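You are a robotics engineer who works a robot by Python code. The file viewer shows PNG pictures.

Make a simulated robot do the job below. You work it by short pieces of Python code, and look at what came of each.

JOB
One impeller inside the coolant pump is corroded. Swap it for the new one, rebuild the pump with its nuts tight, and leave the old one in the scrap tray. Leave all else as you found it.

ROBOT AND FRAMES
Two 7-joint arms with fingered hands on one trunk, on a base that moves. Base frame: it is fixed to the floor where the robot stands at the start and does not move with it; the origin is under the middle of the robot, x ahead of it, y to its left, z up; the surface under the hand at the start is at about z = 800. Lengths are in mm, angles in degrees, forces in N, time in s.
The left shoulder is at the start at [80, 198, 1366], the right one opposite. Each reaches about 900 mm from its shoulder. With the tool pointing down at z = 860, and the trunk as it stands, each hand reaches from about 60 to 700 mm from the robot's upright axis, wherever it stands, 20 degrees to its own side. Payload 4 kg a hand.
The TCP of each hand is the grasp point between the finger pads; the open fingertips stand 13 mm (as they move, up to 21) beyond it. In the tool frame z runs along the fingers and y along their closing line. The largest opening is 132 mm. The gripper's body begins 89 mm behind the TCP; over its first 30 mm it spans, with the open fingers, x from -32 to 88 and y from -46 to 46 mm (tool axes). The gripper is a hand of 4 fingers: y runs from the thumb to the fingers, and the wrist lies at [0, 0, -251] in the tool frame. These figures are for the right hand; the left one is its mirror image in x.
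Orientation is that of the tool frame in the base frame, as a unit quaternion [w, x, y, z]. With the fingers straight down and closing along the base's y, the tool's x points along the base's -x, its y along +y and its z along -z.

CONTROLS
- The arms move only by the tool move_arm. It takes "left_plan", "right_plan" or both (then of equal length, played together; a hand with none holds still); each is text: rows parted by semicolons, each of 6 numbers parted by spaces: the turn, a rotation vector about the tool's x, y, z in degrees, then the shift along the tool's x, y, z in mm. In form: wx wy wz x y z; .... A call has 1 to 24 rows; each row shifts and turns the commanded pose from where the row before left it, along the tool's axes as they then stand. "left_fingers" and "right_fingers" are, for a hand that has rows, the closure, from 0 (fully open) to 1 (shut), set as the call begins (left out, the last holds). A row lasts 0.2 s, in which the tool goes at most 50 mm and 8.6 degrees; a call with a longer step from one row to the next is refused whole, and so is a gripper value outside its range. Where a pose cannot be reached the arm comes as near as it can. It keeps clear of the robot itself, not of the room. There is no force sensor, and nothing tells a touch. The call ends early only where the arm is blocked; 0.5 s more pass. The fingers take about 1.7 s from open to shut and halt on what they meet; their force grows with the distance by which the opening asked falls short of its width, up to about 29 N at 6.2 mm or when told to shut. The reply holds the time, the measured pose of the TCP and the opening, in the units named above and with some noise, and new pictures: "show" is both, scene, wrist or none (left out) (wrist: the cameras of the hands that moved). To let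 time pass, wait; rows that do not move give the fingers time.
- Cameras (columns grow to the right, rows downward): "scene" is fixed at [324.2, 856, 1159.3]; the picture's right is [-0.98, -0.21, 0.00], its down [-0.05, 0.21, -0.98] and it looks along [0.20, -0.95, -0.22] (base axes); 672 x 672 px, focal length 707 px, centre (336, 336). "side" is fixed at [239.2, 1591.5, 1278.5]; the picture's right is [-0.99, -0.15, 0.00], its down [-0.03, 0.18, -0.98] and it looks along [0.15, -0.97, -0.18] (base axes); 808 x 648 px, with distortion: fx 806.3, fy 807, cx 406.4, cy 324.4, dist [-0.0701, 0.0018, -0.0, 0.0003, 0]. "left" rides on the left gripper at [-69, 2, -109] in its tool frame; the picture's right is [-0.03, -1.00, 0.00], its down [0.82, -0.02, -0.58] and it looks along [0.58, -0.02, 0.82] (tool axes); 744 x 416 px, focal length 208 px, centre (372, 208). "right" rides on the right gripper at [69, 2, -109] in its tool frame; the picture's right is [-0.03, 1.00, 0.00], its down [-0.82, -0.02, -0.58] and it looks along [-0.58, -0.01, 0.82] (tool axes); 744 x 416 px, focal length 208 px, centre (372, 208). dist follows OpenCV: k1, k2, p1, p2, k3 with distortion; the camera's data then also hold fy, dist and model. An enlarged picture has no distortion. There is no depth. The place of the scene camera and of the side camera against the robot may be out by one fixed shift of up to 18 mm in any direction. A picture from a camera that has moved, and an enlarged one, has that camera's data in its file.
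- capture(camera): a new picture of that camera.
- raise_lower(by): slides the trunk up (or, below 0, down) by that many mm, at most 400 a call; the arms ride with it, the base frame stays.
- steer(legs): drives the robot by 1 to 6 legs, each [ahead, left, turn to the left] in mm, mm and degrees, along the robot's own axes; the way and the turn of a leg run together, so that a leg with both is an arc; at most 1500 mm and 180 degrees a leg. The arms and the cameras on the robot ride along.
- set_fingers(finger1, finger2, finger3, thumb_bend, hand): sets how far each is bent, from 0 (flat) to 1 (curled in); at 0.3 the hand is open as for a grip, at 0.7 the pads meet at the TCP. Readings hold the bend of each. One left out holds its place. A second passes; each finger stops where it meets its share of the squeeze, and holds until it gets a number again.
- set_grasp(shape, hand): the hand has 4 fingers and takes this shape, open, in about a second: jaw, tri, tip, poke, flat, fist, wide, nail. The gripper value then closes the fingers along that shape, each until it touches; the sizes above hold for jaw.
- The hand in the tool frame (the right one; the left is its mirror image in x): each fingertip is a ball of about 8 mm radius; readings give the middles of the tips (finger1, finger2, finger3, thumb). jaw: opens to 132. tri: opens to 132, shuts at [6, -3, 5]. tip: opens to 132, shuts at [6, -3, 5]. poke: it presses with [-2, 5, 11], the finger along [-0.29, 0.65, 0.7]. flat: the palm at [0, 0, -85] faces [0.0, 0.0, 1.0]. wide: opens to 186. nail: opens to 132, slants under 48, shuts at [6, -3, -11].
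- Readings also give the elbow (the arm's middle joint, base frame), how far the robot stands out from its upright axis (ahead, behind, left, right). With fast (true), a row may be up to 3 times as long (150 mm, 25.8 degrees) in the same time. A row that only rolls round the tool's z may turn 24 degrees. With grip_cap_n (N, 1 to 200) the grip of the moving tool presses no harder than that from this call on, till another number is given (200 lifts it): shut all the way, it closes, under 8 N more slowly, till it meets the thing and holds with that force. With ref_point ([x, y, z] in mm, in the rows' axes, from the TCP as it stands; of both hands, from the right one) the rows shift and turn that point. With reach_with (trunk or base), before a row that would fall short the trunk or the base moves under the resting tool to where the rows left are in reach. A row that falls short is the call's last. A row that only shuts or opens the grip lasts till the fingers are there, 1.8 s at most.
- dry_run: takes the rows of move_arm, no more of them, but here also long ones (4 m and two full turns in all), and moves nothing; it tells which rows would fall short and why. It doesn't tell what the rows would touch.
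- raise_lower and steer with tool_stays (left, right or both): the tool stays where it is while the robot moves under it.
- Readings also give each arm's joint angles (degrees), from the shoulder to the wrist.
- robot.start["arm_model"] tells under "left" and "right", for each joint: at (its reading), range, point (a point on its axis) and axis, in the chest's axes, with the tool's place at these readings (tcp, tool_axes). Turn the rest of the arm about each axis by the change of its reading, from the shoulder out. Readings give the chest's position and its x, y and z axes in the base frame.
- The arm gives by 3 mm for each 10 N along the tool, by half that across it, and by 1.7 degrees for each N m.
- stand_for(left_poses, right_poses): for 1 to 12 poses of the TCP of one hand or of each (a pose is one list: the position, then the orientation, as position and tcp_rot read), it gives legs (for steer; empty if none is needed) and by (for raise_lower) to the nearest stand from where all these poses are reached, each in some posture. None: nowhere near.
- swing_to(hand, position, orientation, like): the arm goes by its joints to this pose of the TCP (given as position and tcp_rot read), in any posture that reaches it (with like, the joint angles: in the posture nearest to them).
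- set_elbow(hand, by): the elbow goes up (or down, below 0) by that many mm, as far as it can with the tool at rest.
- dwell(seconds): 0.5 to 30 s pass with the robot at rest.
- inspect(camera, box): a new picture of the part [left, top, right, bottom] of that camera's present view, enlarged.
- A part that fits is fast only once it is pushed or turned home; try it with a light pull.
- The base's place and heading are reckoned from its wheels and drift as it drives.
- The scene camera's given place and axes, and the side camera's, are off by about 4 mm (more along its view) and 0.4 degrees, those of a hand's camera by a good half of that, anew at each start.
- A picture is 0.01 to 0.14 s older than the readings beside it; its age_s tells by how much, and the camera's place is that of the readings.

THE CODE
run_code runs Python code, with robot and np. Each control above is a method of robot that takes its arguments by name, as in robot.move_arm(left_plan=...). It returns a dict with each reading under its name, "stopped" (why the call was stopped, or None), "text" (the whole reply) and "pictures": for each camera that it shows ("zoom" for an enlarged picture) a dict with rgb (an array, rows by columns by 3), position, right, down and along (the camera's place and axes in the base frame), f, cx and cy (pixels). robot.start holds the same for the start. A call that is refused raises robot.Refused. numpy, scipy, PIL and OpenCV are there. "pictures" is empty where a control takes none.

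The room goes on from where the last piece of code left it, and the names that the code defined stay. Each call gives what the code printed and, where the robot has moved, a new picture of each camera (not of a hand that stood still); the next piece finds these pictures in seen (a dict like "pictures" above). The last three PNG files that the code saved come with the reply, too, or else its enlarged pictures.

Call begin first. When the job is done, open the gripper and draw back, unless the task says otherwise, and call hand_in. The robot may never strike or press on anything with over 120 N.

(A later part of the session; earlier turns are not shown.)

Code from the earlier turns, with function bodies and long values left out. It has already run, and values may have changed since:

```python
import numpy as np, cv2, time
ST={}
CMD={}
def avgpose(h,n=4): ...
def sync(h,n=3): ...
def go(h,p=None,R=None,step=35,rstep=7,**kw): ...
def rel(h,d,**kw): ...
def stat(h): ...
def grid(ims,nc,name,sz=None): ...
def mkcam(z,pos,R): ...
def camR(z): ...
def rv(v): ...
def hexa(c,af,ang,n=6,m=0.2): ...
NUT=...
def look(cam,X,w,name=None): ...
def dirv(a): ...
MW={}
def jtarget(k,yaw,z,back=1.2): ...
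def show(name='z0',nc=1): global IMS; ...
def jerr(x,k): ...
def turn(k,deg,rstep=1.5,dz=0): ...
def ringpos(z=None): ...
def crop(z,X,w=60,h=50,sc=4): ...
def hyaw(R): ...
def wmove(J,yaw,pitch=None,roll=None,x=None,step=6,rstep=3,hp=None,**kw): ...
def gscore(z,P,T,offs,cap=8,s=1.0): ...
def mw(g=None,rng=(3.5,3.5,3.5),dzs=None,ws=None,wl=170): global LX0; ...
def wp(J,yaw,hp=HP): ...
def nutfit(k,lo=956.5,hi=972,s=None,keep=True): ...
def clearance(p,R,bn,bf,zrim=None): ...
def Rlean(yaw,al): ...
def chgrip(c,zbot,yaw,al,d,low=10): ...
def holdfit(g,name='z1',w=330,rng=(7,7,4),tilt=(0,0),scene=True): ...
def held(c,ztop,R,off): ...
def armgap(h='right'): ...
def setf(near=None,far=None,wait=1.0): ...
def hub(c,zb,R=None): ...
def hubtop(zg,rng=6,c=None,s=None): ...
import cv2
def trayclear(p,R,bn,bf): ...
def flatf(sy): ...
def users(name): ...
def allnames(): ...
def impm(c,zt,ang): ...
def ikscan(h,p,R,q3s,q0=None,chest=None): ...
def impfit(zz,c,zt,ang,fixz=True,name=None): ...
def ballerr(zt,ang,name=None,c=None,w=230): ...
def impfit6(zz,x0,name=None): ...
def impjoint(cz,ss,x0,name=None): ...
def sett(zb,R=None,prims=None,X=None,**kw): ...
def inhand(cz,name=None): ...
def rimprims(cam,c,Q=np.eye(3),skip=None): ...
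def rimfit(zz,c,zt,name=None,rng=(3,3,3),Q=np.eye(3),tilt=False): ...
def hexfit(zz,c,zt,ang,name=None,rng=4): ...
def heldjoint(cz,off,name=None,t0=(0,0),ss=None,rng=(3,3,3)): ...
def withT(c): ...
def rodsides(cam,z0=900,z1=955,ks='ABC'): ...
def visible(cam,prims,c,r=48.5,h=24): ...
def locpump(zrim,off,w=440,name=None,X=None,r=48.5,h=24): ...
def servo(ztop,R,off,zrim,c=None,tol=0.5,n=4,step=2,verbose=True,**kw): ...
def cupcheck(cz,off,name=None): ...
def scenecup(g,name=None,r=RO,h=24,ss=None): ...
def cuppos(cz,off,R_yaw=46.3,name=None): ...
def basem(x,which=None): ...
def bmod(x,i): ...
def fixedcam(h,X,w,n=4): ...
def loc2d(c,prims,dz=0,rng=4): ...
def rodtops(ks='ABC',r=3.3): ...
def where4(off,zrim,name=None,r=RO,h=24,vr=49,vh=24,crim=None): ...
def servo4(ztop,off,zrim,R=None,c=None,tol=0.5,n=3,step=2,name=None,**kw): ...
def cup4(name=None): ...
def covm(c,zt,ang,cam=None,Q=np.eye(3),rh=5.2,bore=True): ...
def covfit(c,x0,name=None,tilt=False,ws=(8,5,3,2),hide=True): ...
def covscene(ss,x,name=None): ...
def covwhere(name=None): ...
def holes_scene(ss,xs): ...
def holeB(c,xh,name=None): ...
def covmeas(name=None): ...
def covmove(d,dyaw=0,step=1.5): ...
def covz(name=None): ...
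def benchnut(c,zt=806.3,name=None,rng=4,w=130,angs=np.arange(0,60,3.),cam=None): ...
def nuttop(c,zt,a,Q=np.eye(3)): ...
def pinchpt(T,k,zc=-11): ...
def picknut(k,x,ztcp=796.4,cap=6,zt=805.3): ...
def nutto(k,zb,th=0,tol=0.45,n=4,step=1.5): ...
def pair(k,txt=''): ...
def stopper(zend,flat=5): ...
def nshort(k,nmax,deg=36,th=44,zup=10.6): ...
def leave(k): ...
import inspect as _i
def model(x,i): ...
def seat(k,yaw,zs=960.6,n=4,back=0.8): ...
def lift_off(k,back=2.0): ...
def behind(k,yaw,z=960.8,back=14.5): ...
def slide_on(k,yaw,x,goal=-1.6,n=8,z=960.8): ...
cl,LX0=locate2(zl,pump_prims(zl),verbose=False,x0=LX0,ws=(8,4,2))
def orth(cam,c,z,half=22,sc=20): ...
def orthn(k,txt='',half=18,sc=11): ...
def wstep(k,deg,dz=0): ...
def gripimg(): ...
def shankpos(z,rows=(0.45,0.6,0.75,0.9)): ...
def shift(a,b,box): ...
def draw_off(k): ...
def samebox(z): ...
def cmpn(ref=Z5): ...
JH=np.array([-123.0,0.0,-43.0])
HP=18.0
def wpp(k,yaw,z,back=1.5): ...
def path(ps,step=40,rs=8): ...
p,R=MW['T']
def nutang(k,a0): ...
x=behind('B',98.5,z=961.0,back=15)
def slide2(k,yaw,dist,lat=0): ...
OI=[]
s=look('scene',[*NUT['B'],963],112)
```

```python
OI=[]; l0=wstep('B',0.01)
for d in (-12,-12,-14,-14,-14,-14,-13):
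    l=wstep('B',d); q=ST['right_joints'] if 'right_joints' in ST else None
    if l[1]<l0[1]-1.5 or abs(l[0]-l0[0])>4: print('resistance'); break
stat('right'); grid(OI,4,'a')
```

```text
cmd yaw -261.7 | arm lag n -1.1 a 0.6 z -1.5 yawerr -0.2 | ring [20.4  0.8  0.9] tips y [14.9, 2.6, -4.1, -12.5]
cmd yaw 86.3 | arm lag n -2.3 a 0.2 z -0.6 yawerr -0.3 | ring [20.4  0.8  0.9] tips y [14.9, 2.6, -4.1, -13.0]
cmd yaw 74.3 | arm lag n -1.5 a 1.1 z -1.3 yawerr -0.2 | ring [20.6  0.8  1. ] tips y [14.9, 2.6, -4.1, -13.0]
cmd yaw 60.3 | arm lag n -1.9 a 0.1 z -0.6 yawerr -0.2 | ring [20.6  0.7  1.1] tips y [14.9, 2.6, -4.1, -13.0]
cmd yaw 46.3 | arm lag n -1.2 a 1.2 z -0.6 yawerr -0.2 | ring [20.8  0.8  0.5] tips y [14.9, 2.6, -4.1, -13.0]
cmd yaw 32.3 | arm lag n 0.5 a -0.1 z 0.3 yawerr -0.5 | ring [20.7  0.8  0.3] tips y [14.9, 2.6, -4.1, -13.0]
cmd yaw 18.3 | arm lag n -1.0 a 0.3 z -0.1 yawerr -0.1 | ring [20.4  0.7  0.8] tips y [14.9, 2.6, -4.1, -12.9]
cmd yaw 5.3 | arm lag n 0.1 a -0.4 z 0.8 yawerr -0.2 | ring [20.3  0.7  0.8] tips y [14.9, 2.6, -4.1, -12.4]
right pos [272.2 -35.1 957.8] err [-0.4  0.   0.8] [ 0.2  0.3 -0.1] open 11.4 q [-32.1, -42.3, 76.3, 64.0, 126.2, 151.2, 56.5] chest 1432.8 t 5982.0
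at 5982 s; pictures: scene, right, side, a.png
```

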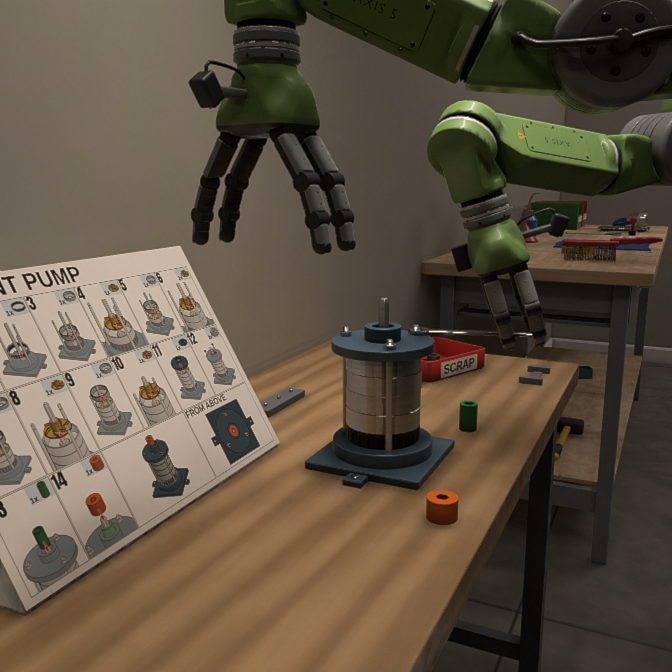

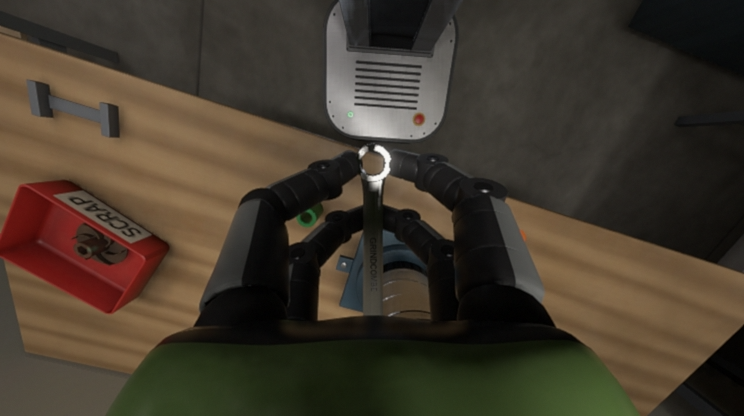

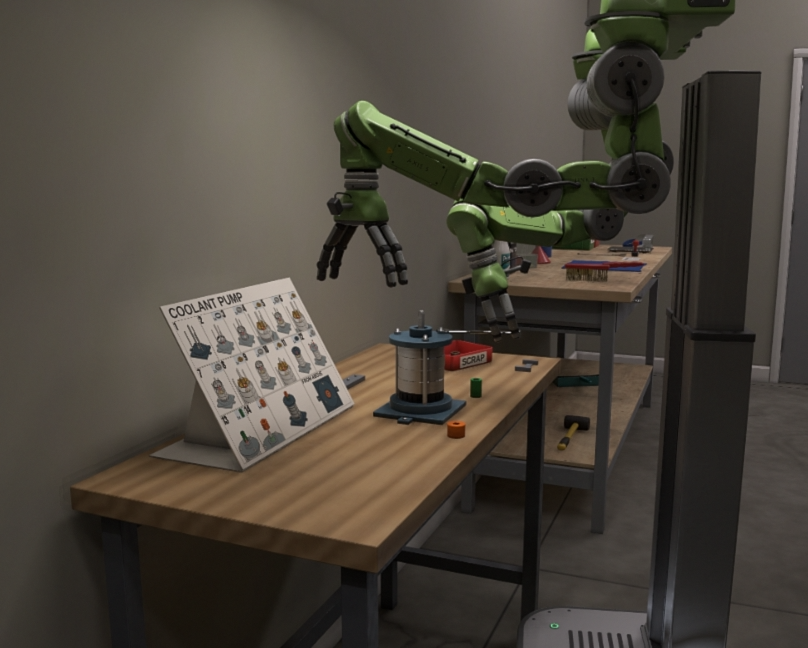

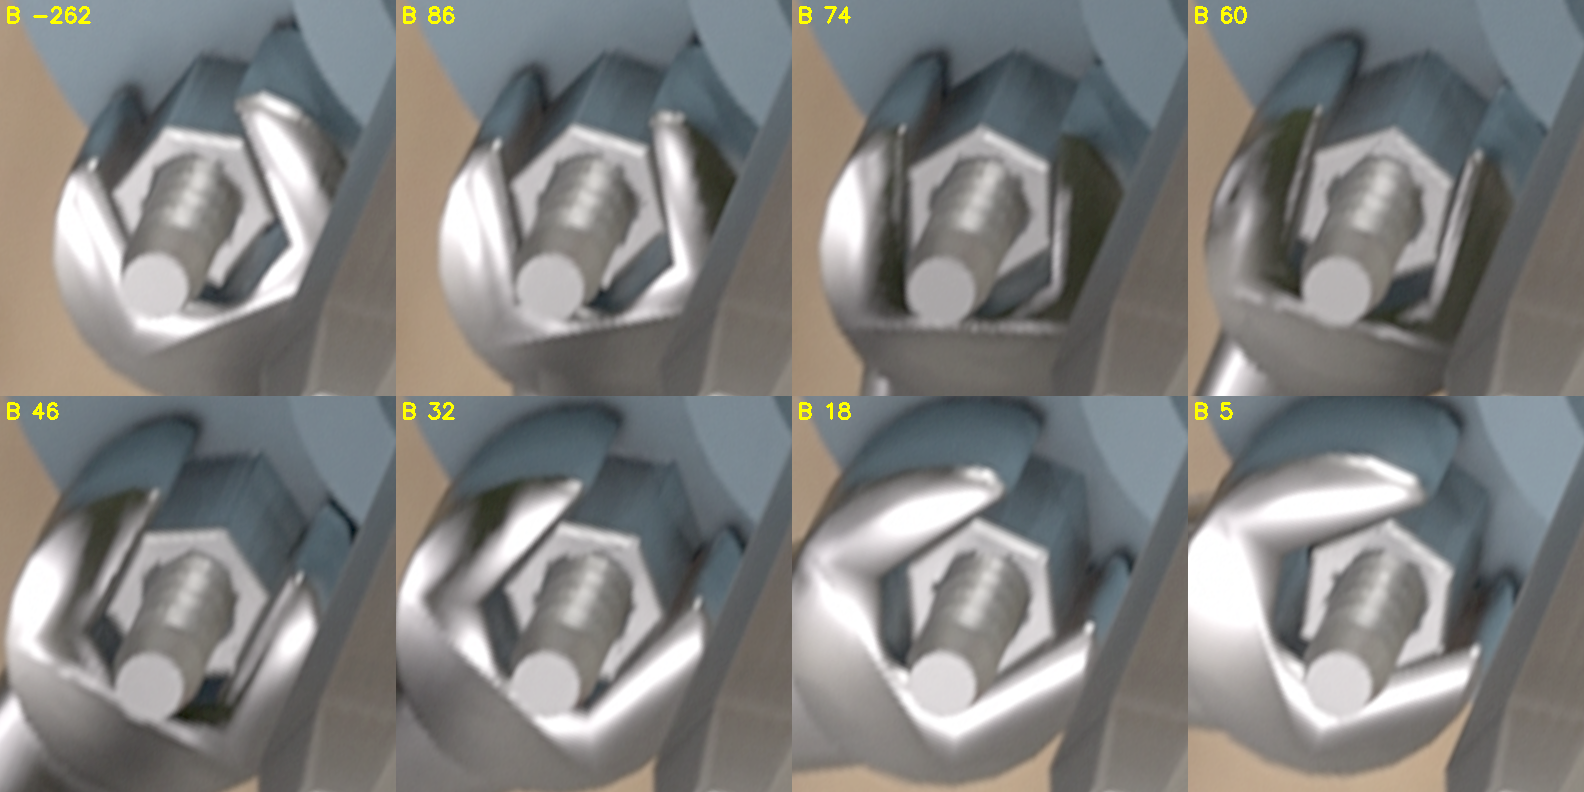

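```python
IMS=[]; turn('B',3.5,rstep=1); print(draw_off('B')); show('a'); print(nutfit('B',956,959)); IMS=[]; stat('right')
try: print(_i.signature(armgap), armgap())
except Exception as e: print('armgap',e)
```

```text
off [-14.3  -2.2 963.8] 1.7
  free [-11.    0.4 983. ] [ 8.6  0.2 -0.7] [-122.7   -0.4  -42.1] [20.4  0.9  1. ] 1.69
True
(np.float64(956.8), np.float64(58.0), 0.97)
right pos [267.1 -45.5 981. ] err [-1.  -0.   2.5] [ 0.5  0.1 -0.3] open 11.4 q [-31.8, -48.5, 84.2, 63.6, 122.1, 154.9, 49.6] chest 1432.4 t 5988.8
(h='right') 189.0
at 5989 s; pictures: scene, right, side, a.png
```

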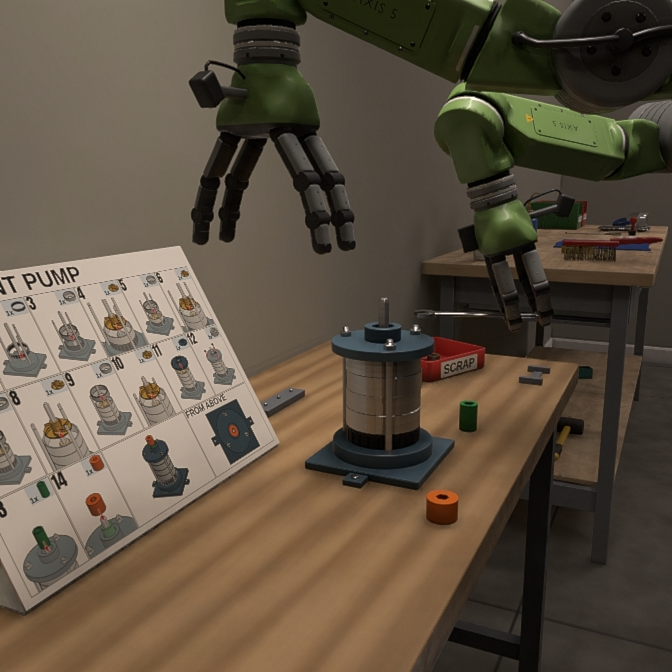

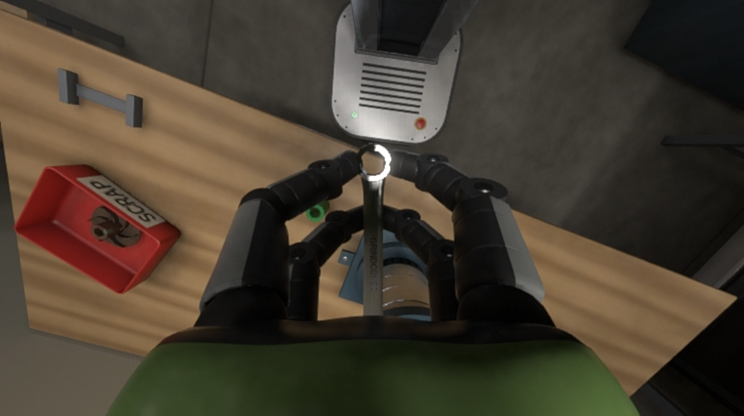

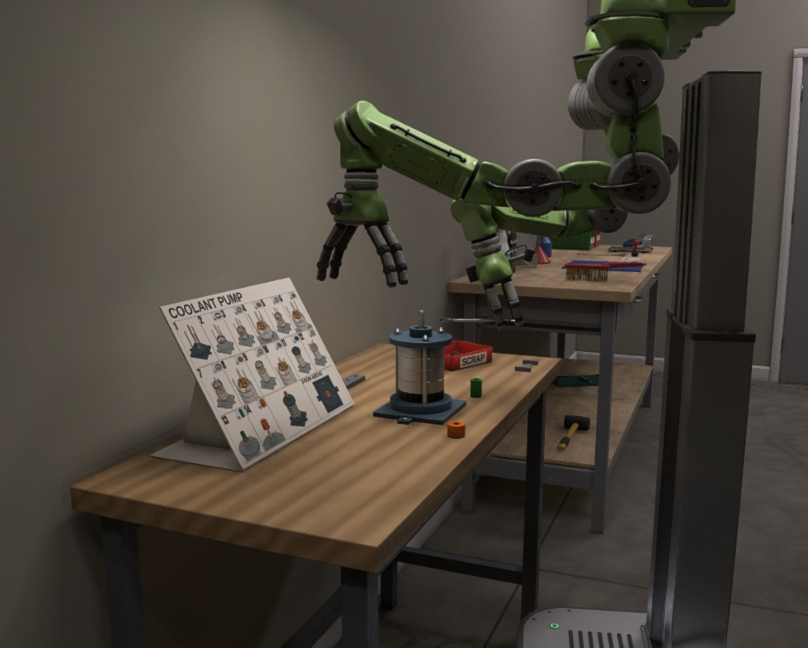

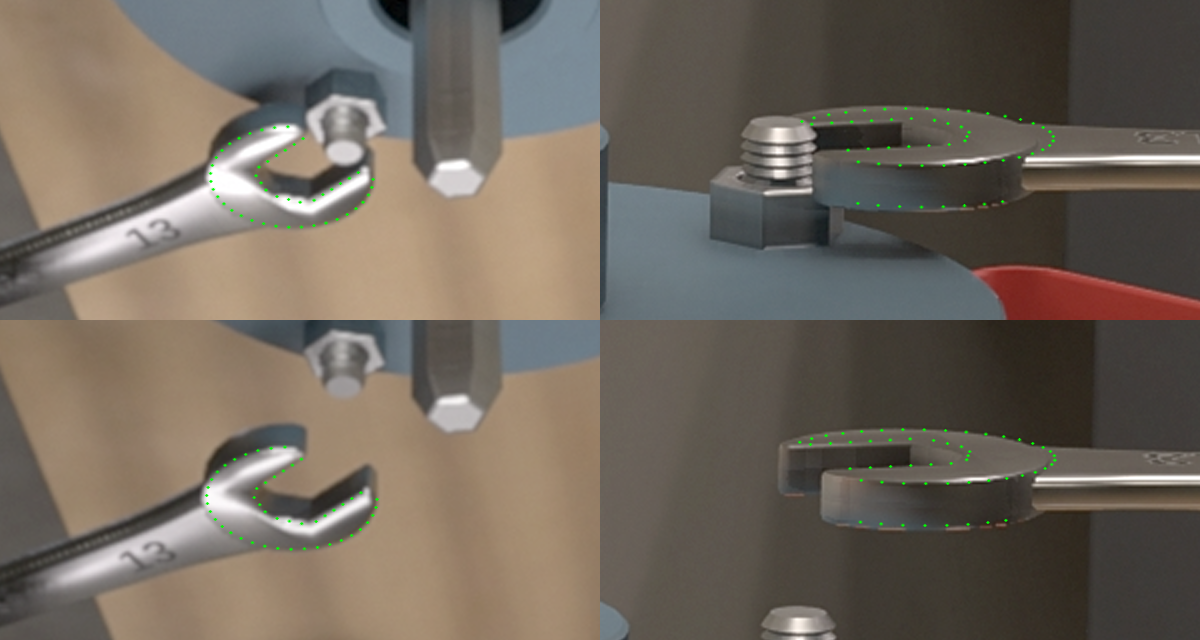

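```python
IMS=[]
wmove([385,15,983],30,step=7,rstep=3); wmove(jtarget('A',53,980,14),53,step=7,rstep=3); stat('right')
x=mw(rng=(6,6,6)); p,R=MW['T']; print(jerr(x,'A'),x[3:],R.T@(x[:3]-p),MW['score']); show('a')
cv2.imwrite('b.png',orthn('A','A',14,30)[:,:,::-1]); print(nutfit('A',956,959)); IMS=[]
```

```text
right pos [344.5 -51.4 976.3] err [ 0.6 -0.4  0.8] [ 0.1  0.  -0.2] open 11.4 q [-34.2, -34.0, 88.6, 41.5, 113.1, 148.6, 8.9] chest 1426.0 t 5993.7
[ -7.    0.6 978.5] [53.6 -0.1  0.4] [-128.     2.2  -44.2] 1.36
(np.float64(956.6), np.float64(38.0), 0.91)
at 5994 s; pictures: scene, right, side, a.png, b.png
```

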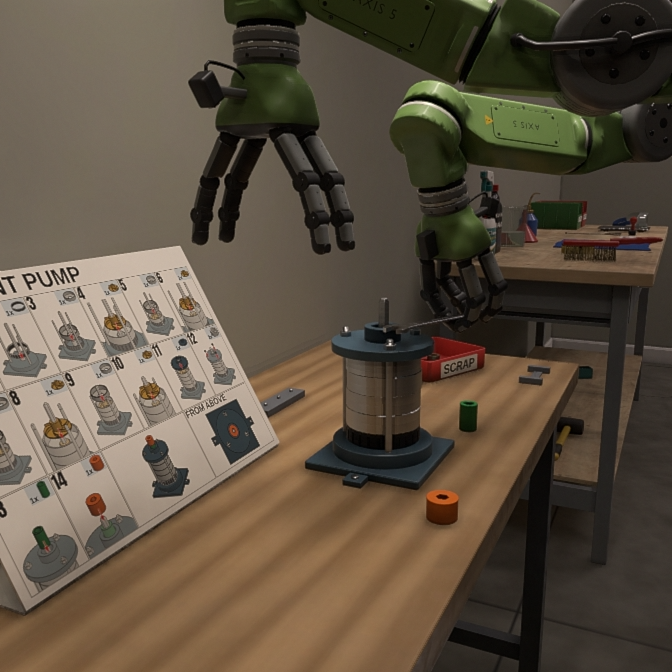

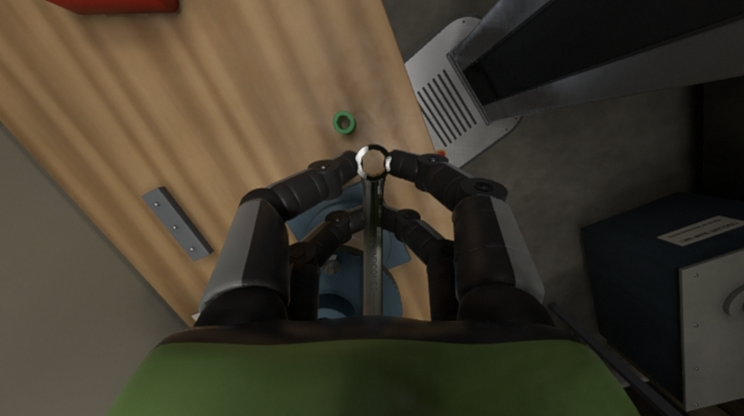

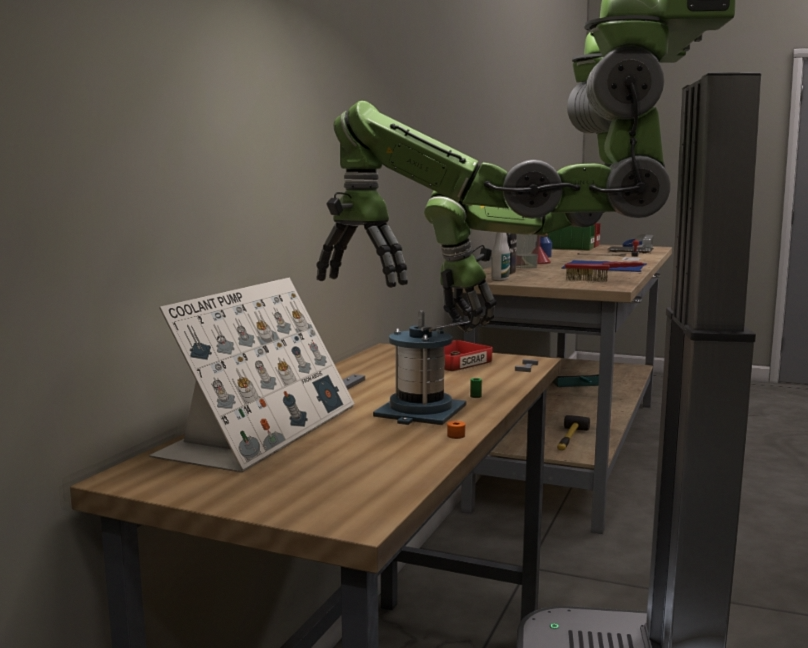

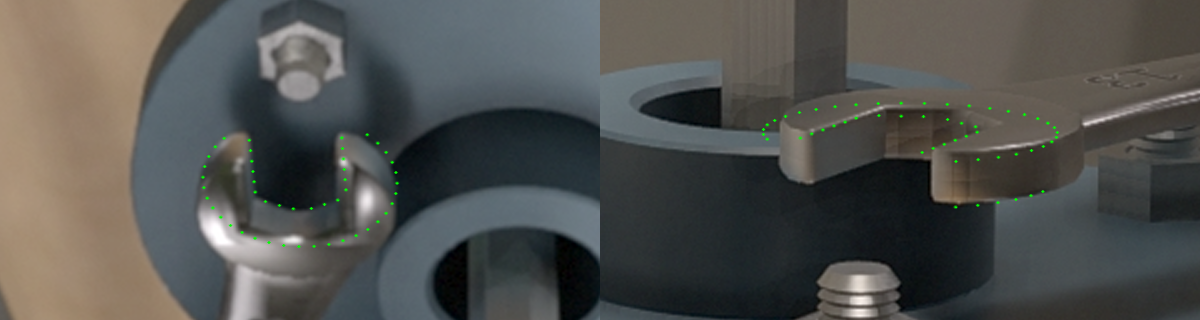

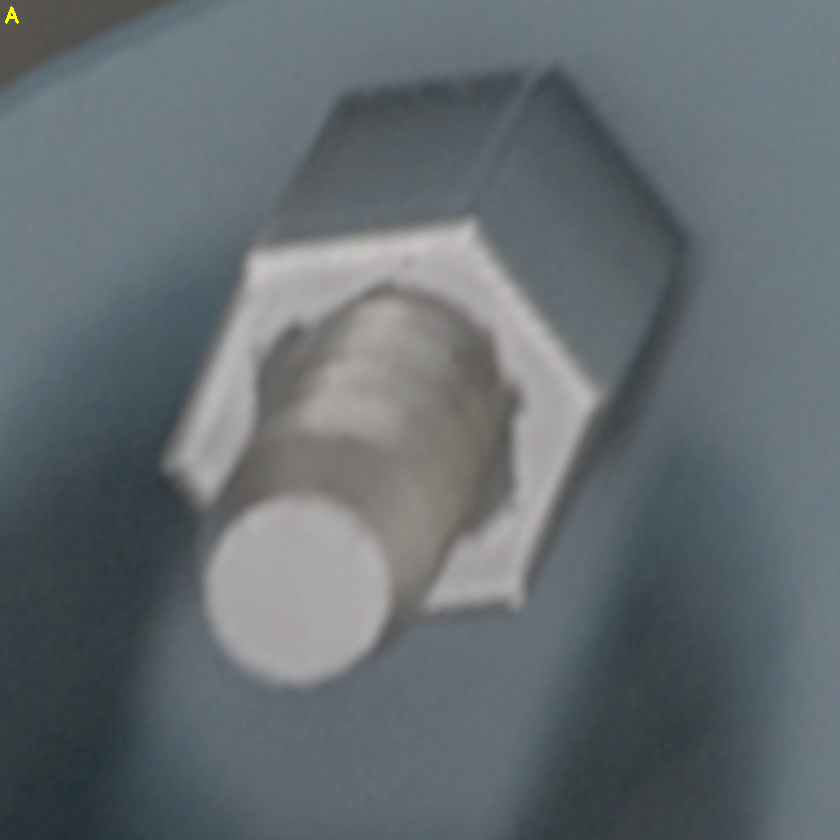

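```python
def jhand(n=3):
    p,R=avgpose('right',n); return p+R@JH,R
def jto(k,yaw,z,back,lat=0,step=2,n=2):
    t=jtarget(k,yaw,z,back); t[:2]+=lat*dirv(yaw+105); go('right',*wp(t,yaw,HP),step=step,rstep=1.5)
    for i in range(n):
        J,R=jhand(); e=J-t; print('  jaw err',np.round(e,1),'yaw %.1f'%hyaw(R))
        if np.abs(e).max()<0.8 or i==n-1: break
        rel('right',-0.8*e,step=1)
sync('right',3); OI=[]; IMS=[]
jto('A',55,977,13.5); J,R=jhand(); x=mw(np.r_[J,55,0,0],rng=(2,2,2)); print(jerr(x,'A'),jerr(np.r_[J,55],'A'))
jto('A',55,968,13.5,step=1.5); J,R=jhand(); x=mw(np.r_[J,55,0,0],rng=(2,2,2)); print(jerr(x,'A'),jerr(np.r_[J,55],'A'))
show('a'); cv2.imwrite('b.png',orthn('A','A',34,13)[:,:,::-1])
```

```text
jaw err [-0.5  0.8 -0.7] yaw 54.8
  jaw err [-0.5  0.8 -0.7] yaw 54.8
[-13.1  -0.1 977.2] [-12.9   0.8 976.3]
  jaw err [-1.3  0.7 -1.4] yaw 54.8
  jaw err [0.4 2.  3. ] yaw 54.8
[-13.3   0.5 969.5] [-11.5   0.3 971. ]
at 6008 s; pictures: scene, right, side, a.png, b.png
```

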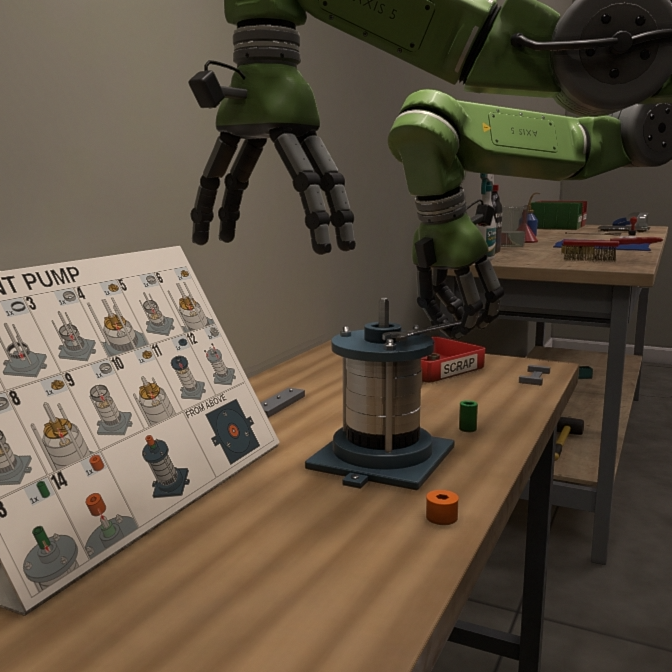

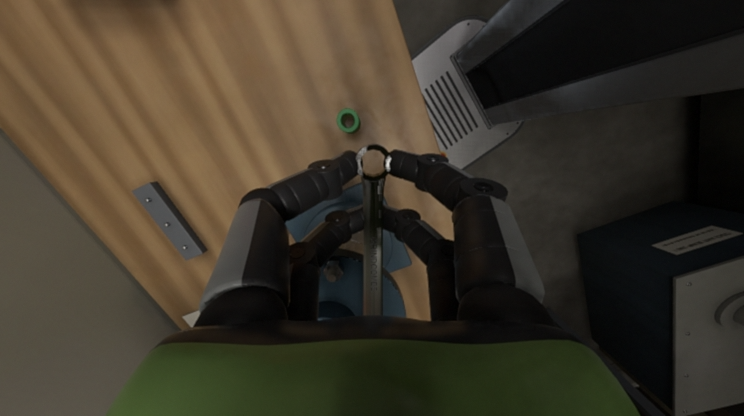

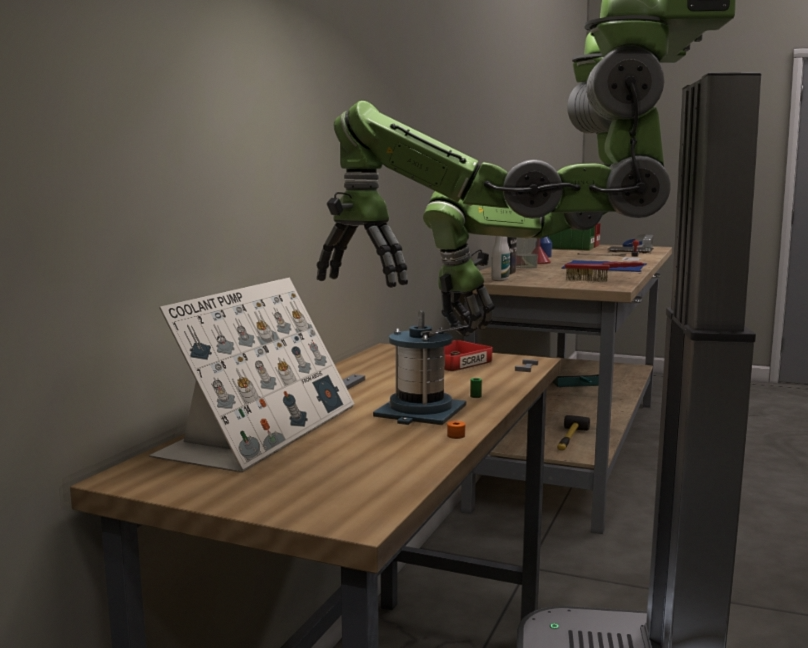

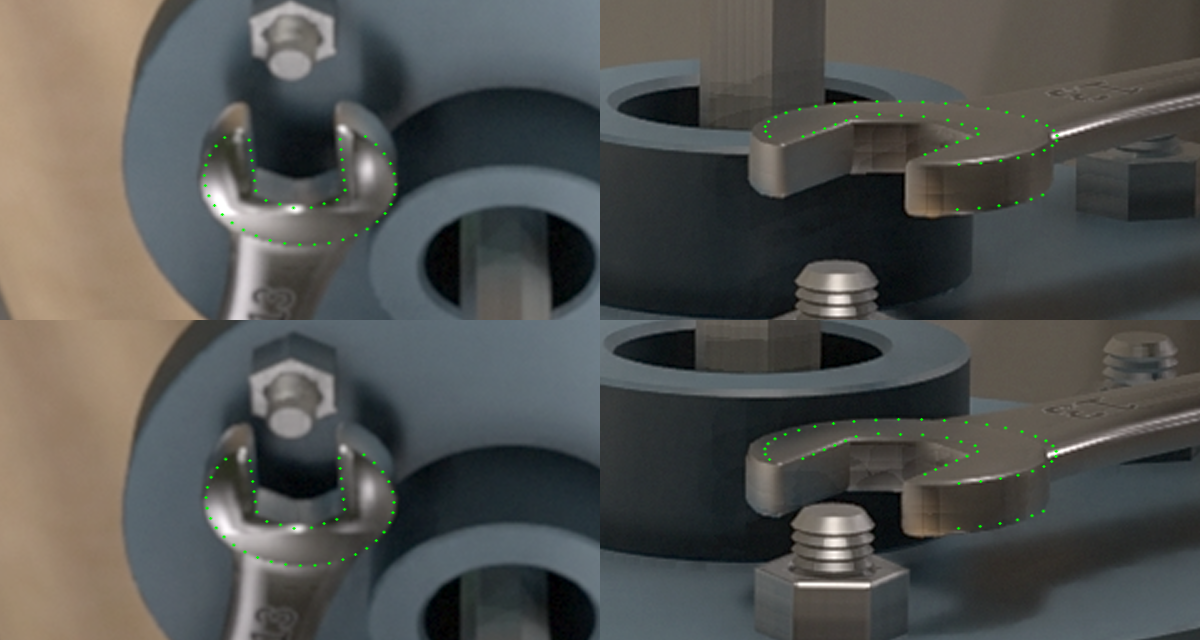

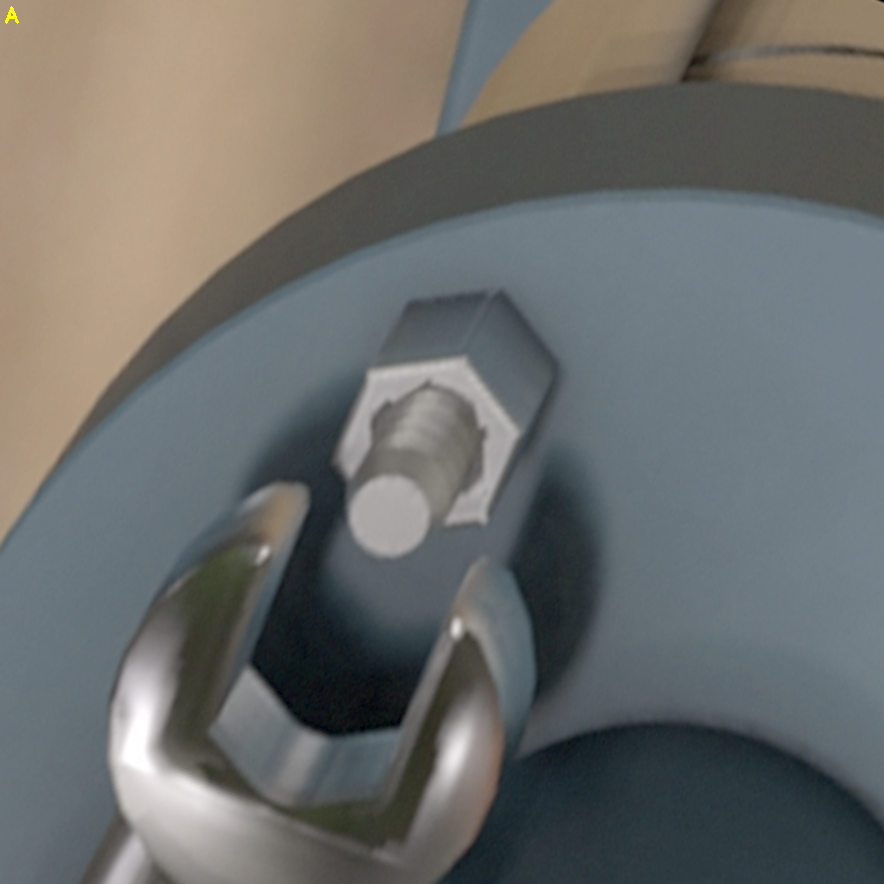

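```python
IMS=[]; OI=[]
rel('right',[0,0,-7.5],step=1.2); x=mw(np.r_[jtarget('A',55,962,13.3),55,0,0],rng=(2.5,2.5,2.5)); e=jerr(x,'A'); print(e)
if abs(e[2]-960.8)>0.7 or abs(e[1])>1.0:
    rel('right',np.r_[-0.7*e[1]*dirv(160),0.8*(960.8-e[2])],step=1); x=mw(np.r_[jtarget('A',55,961,13.3),55,0,0],rng=(2.5,2.5,2.5)); e=jerr(x,'A'); print(e)
if abs(e[2]-960.8)<1.3 and abs(e[1])<1.8: print(slide2('A',55,-e[0]-1.8))
show('b'); grid(OI,4,'a')
s=look('scene',[*NUT['A'],963],112); cv2.imwrite('c.png',crop(s,[*NUT['A'],963],100,60,5)[:,:,::-1])
```

```text
[-10.5   0.6 961. ]
  step 0 lag along -1.5 across 0.9 ring [20.7  0.9  0.6]
  step 1 lag along 0.4 across 1.2 ring [20.6  0.9  0.4]
  step 2 lag along -0.8 across 1.0 ring [20.5  0.9  0.4]
True
at 6018 s; pictures: scene, right, side, b.png, a.png, c.png
```

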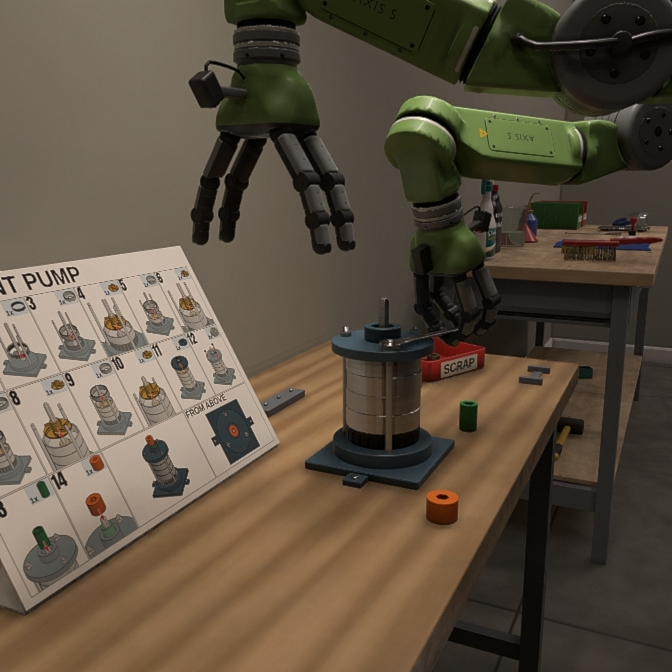

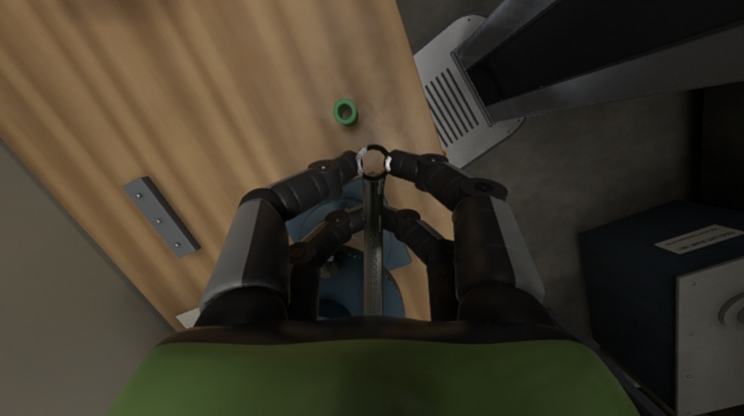

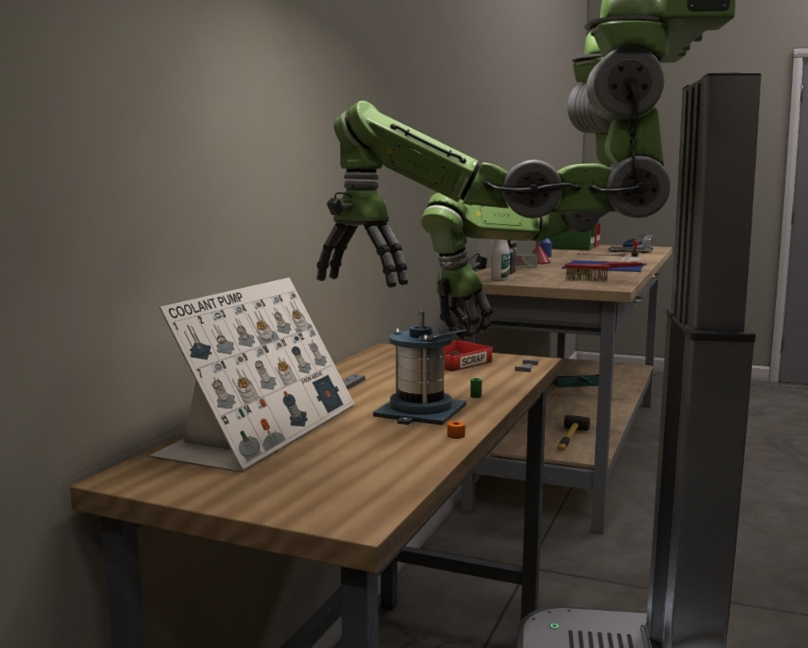

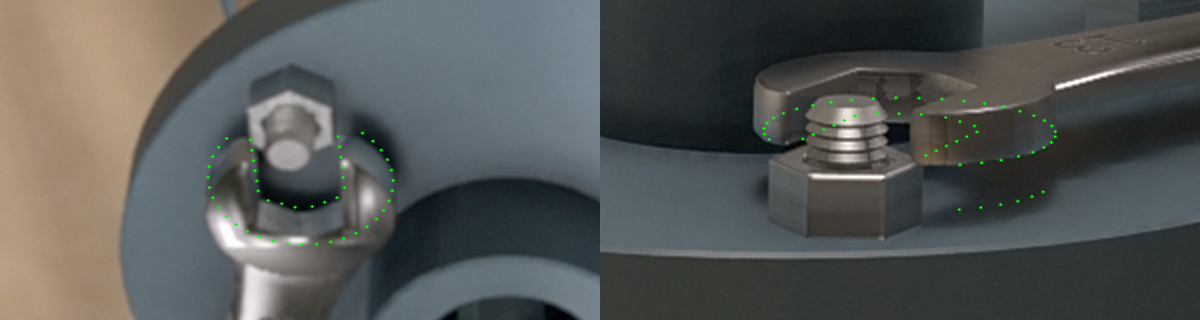

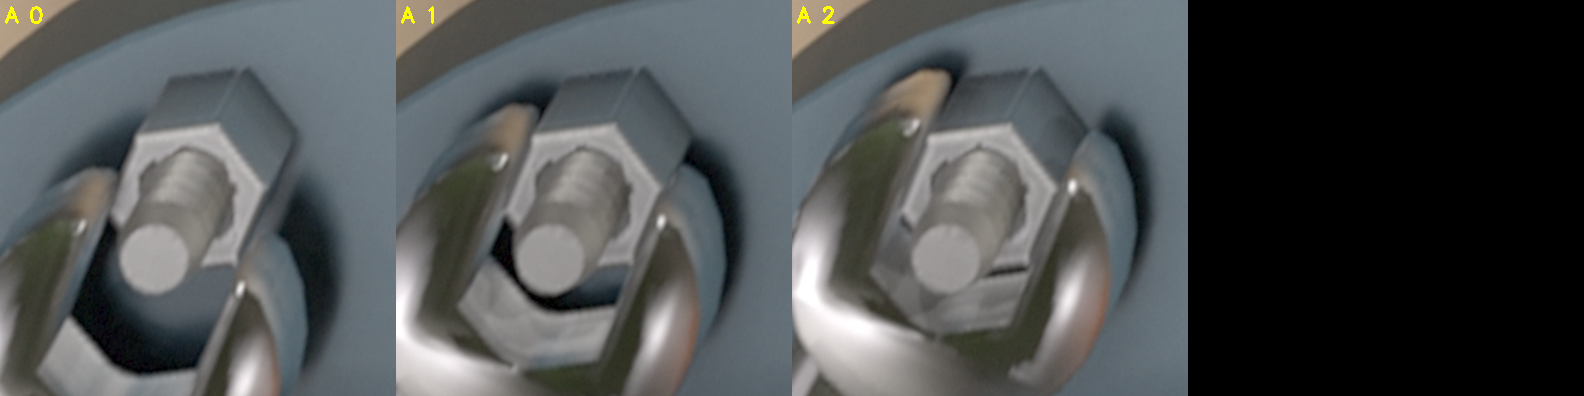

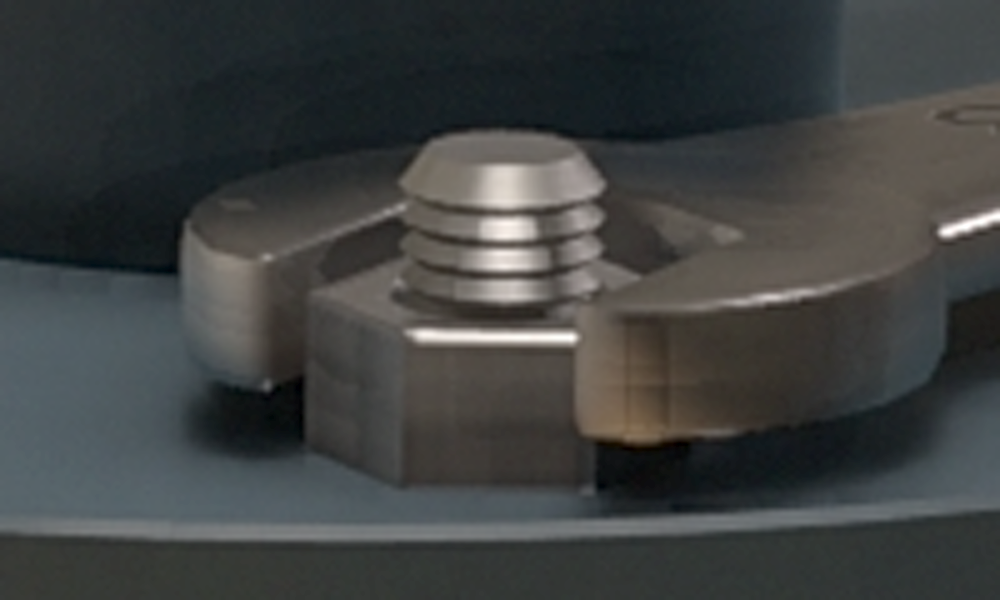

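```python
OI=[]; rel('right',np.r_[1.3*dirv(68.5),-1.4],step=0.7)
l0=wstep('A',0.01)
for d in (-12,-14,-14):
    l=wstep('A',d)
    if l[1]<l0[1]-1.5 or abs(l[0]-l0[0])>4: print('resistance'); break
stat('right'); grid(OI,4,'a')
s=look('scene',[*NUT['A'],963],112); cv2.imwrite('c.png',crop(s,[*NUT['A'],963],100,60,5)[:,:,::-1])
```

```text
cmd yaw 55.0 | arm lag n 1.9 a 0.8 z -0.6 yawerr -0.2 | ring [20.5  0.8  0.6] tips y [14.9, 2.6, -4.1, -13.4]
cmd yaw 43.0 | arm lag n 1.9 a 0.7 z 0.2 yawerr 0.3 | ring [20.6  0.7  0.3] tips y [14.9, 2.6, -4.1, -13.4]
cmd yaw 29.0 | arm lag n 2.5 a 0.4 z 0.4 yawerr 0.2 | ring [20.4  0.7  0.7] tips y [14.9, 2.6, -4.1, -13.4]
cmd yaw 15.0 | arm lag n 2.3 a 0.2 z 0.3 yawerr -0.2 | ring [20.2  0.6  0.8] tips y [14.1, 2.6, -4.1, -13.4]
right pos [298.2  30.  957.6] err [-0.5  2.2  0.3] [ 0.2  0.2 -0.2] open 11.3 q [-40.3, -24.8, 70.3, 52.9, 124.4, 152.7, 53.6] chest 1432.7 t 6032.9
at 6033 s; pictures: scene, right, side, a.png, c.png
```

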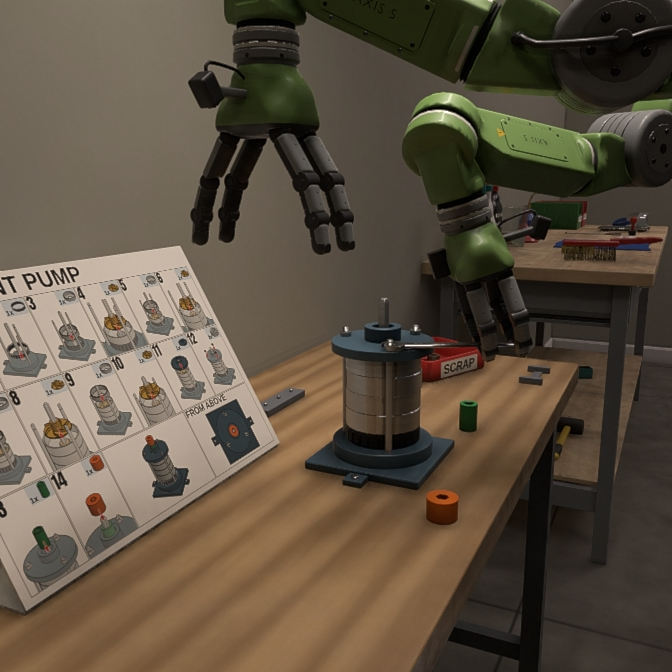

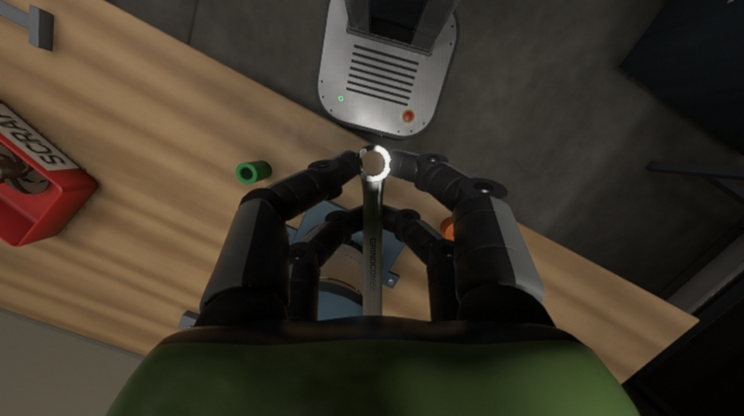

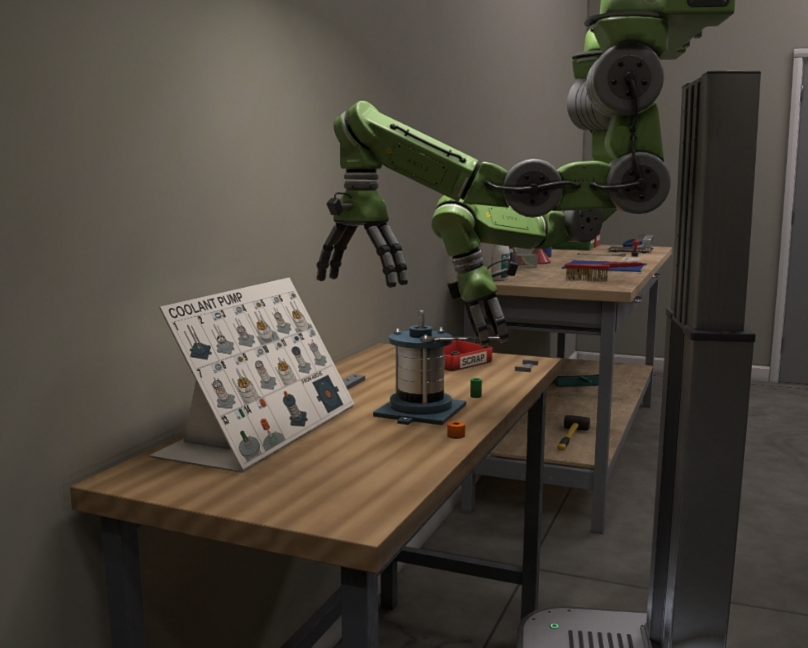

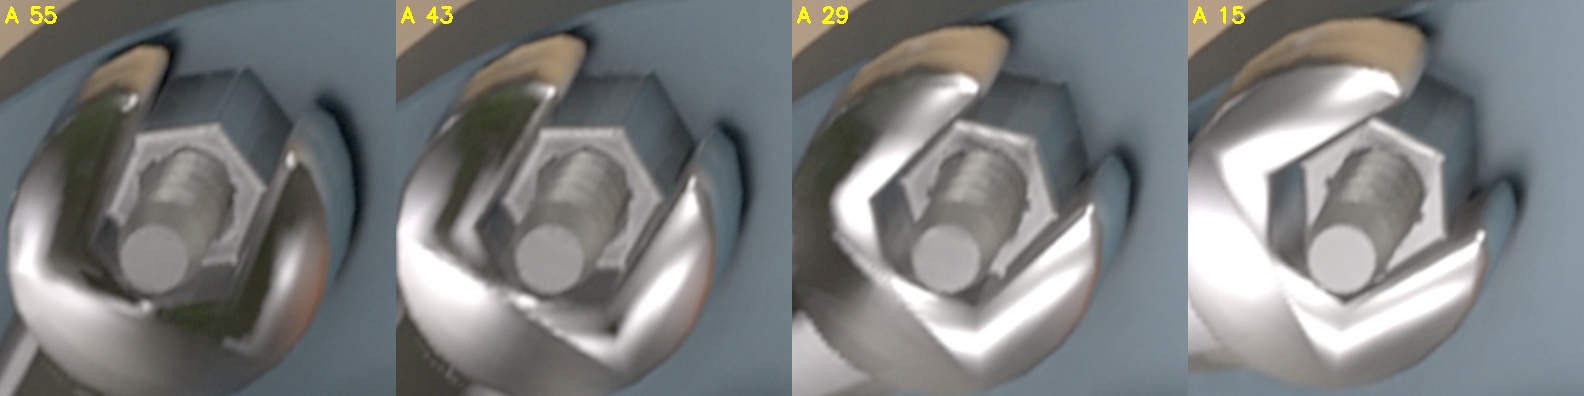

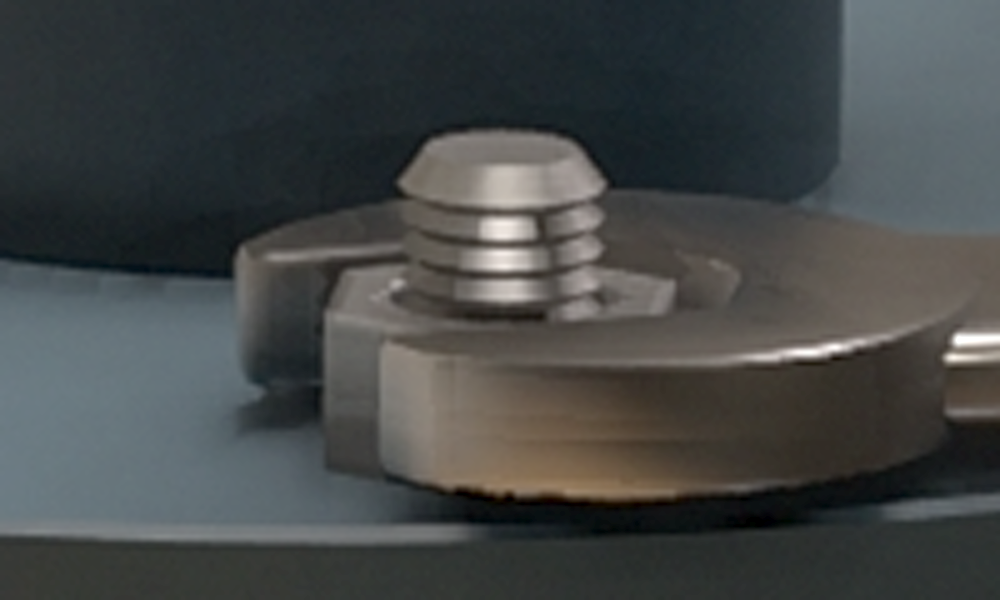

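```python
OI=[]
for d in (-14,-14,-13,-12):
    l=wstep('A',d)
    if l[1]<l0[1]-1.5 or abs(l[0]-l0[0])>4.5: print('resistance'); break
stat('right'); grid(OI,4,'a')
```

```text
cmd yaw 1.0 | arm lag n 3.4 a -0.5 z 0.4 yawerr 0.3 | ring [20.   0.7  0.8] tips y [14.1, 2.6, -4.1, -13.4]
cmd yaw -13.0 | arm lag n 3.4 a -0.1 z 0.5 yawerr -0.1 | ring [19.8  0.7  0.9] tips y [14.1, 2.6, -4.1, -13.4]
cmd yaw -26.0 | arm lag n 1.9 a -0.6 z -1.8 yawerr 0.3 | ring [19.6  0.7  0.7] tips y [14.1, 2.6, -4.1, -13.4]
cmd yaw -38.0 | arm lag n 0.9 a -0.4 z 2.1 yawerr 0.1 | ring [19.5  0.7  0.7] tips y [14.1, 2.6, -4.1, -13.4]
right pos [320.6 145.8 959.4] err [0.3 0.9 2.1] [0.3 0.  0.1] open 11.3 q [-44.7, -3.6, 39.3, 70.0, 147.5, 136.3, 126.6] chest 1432.7 t 6048.3
at 6048 s; pictures: scene, right, side, a.png
```

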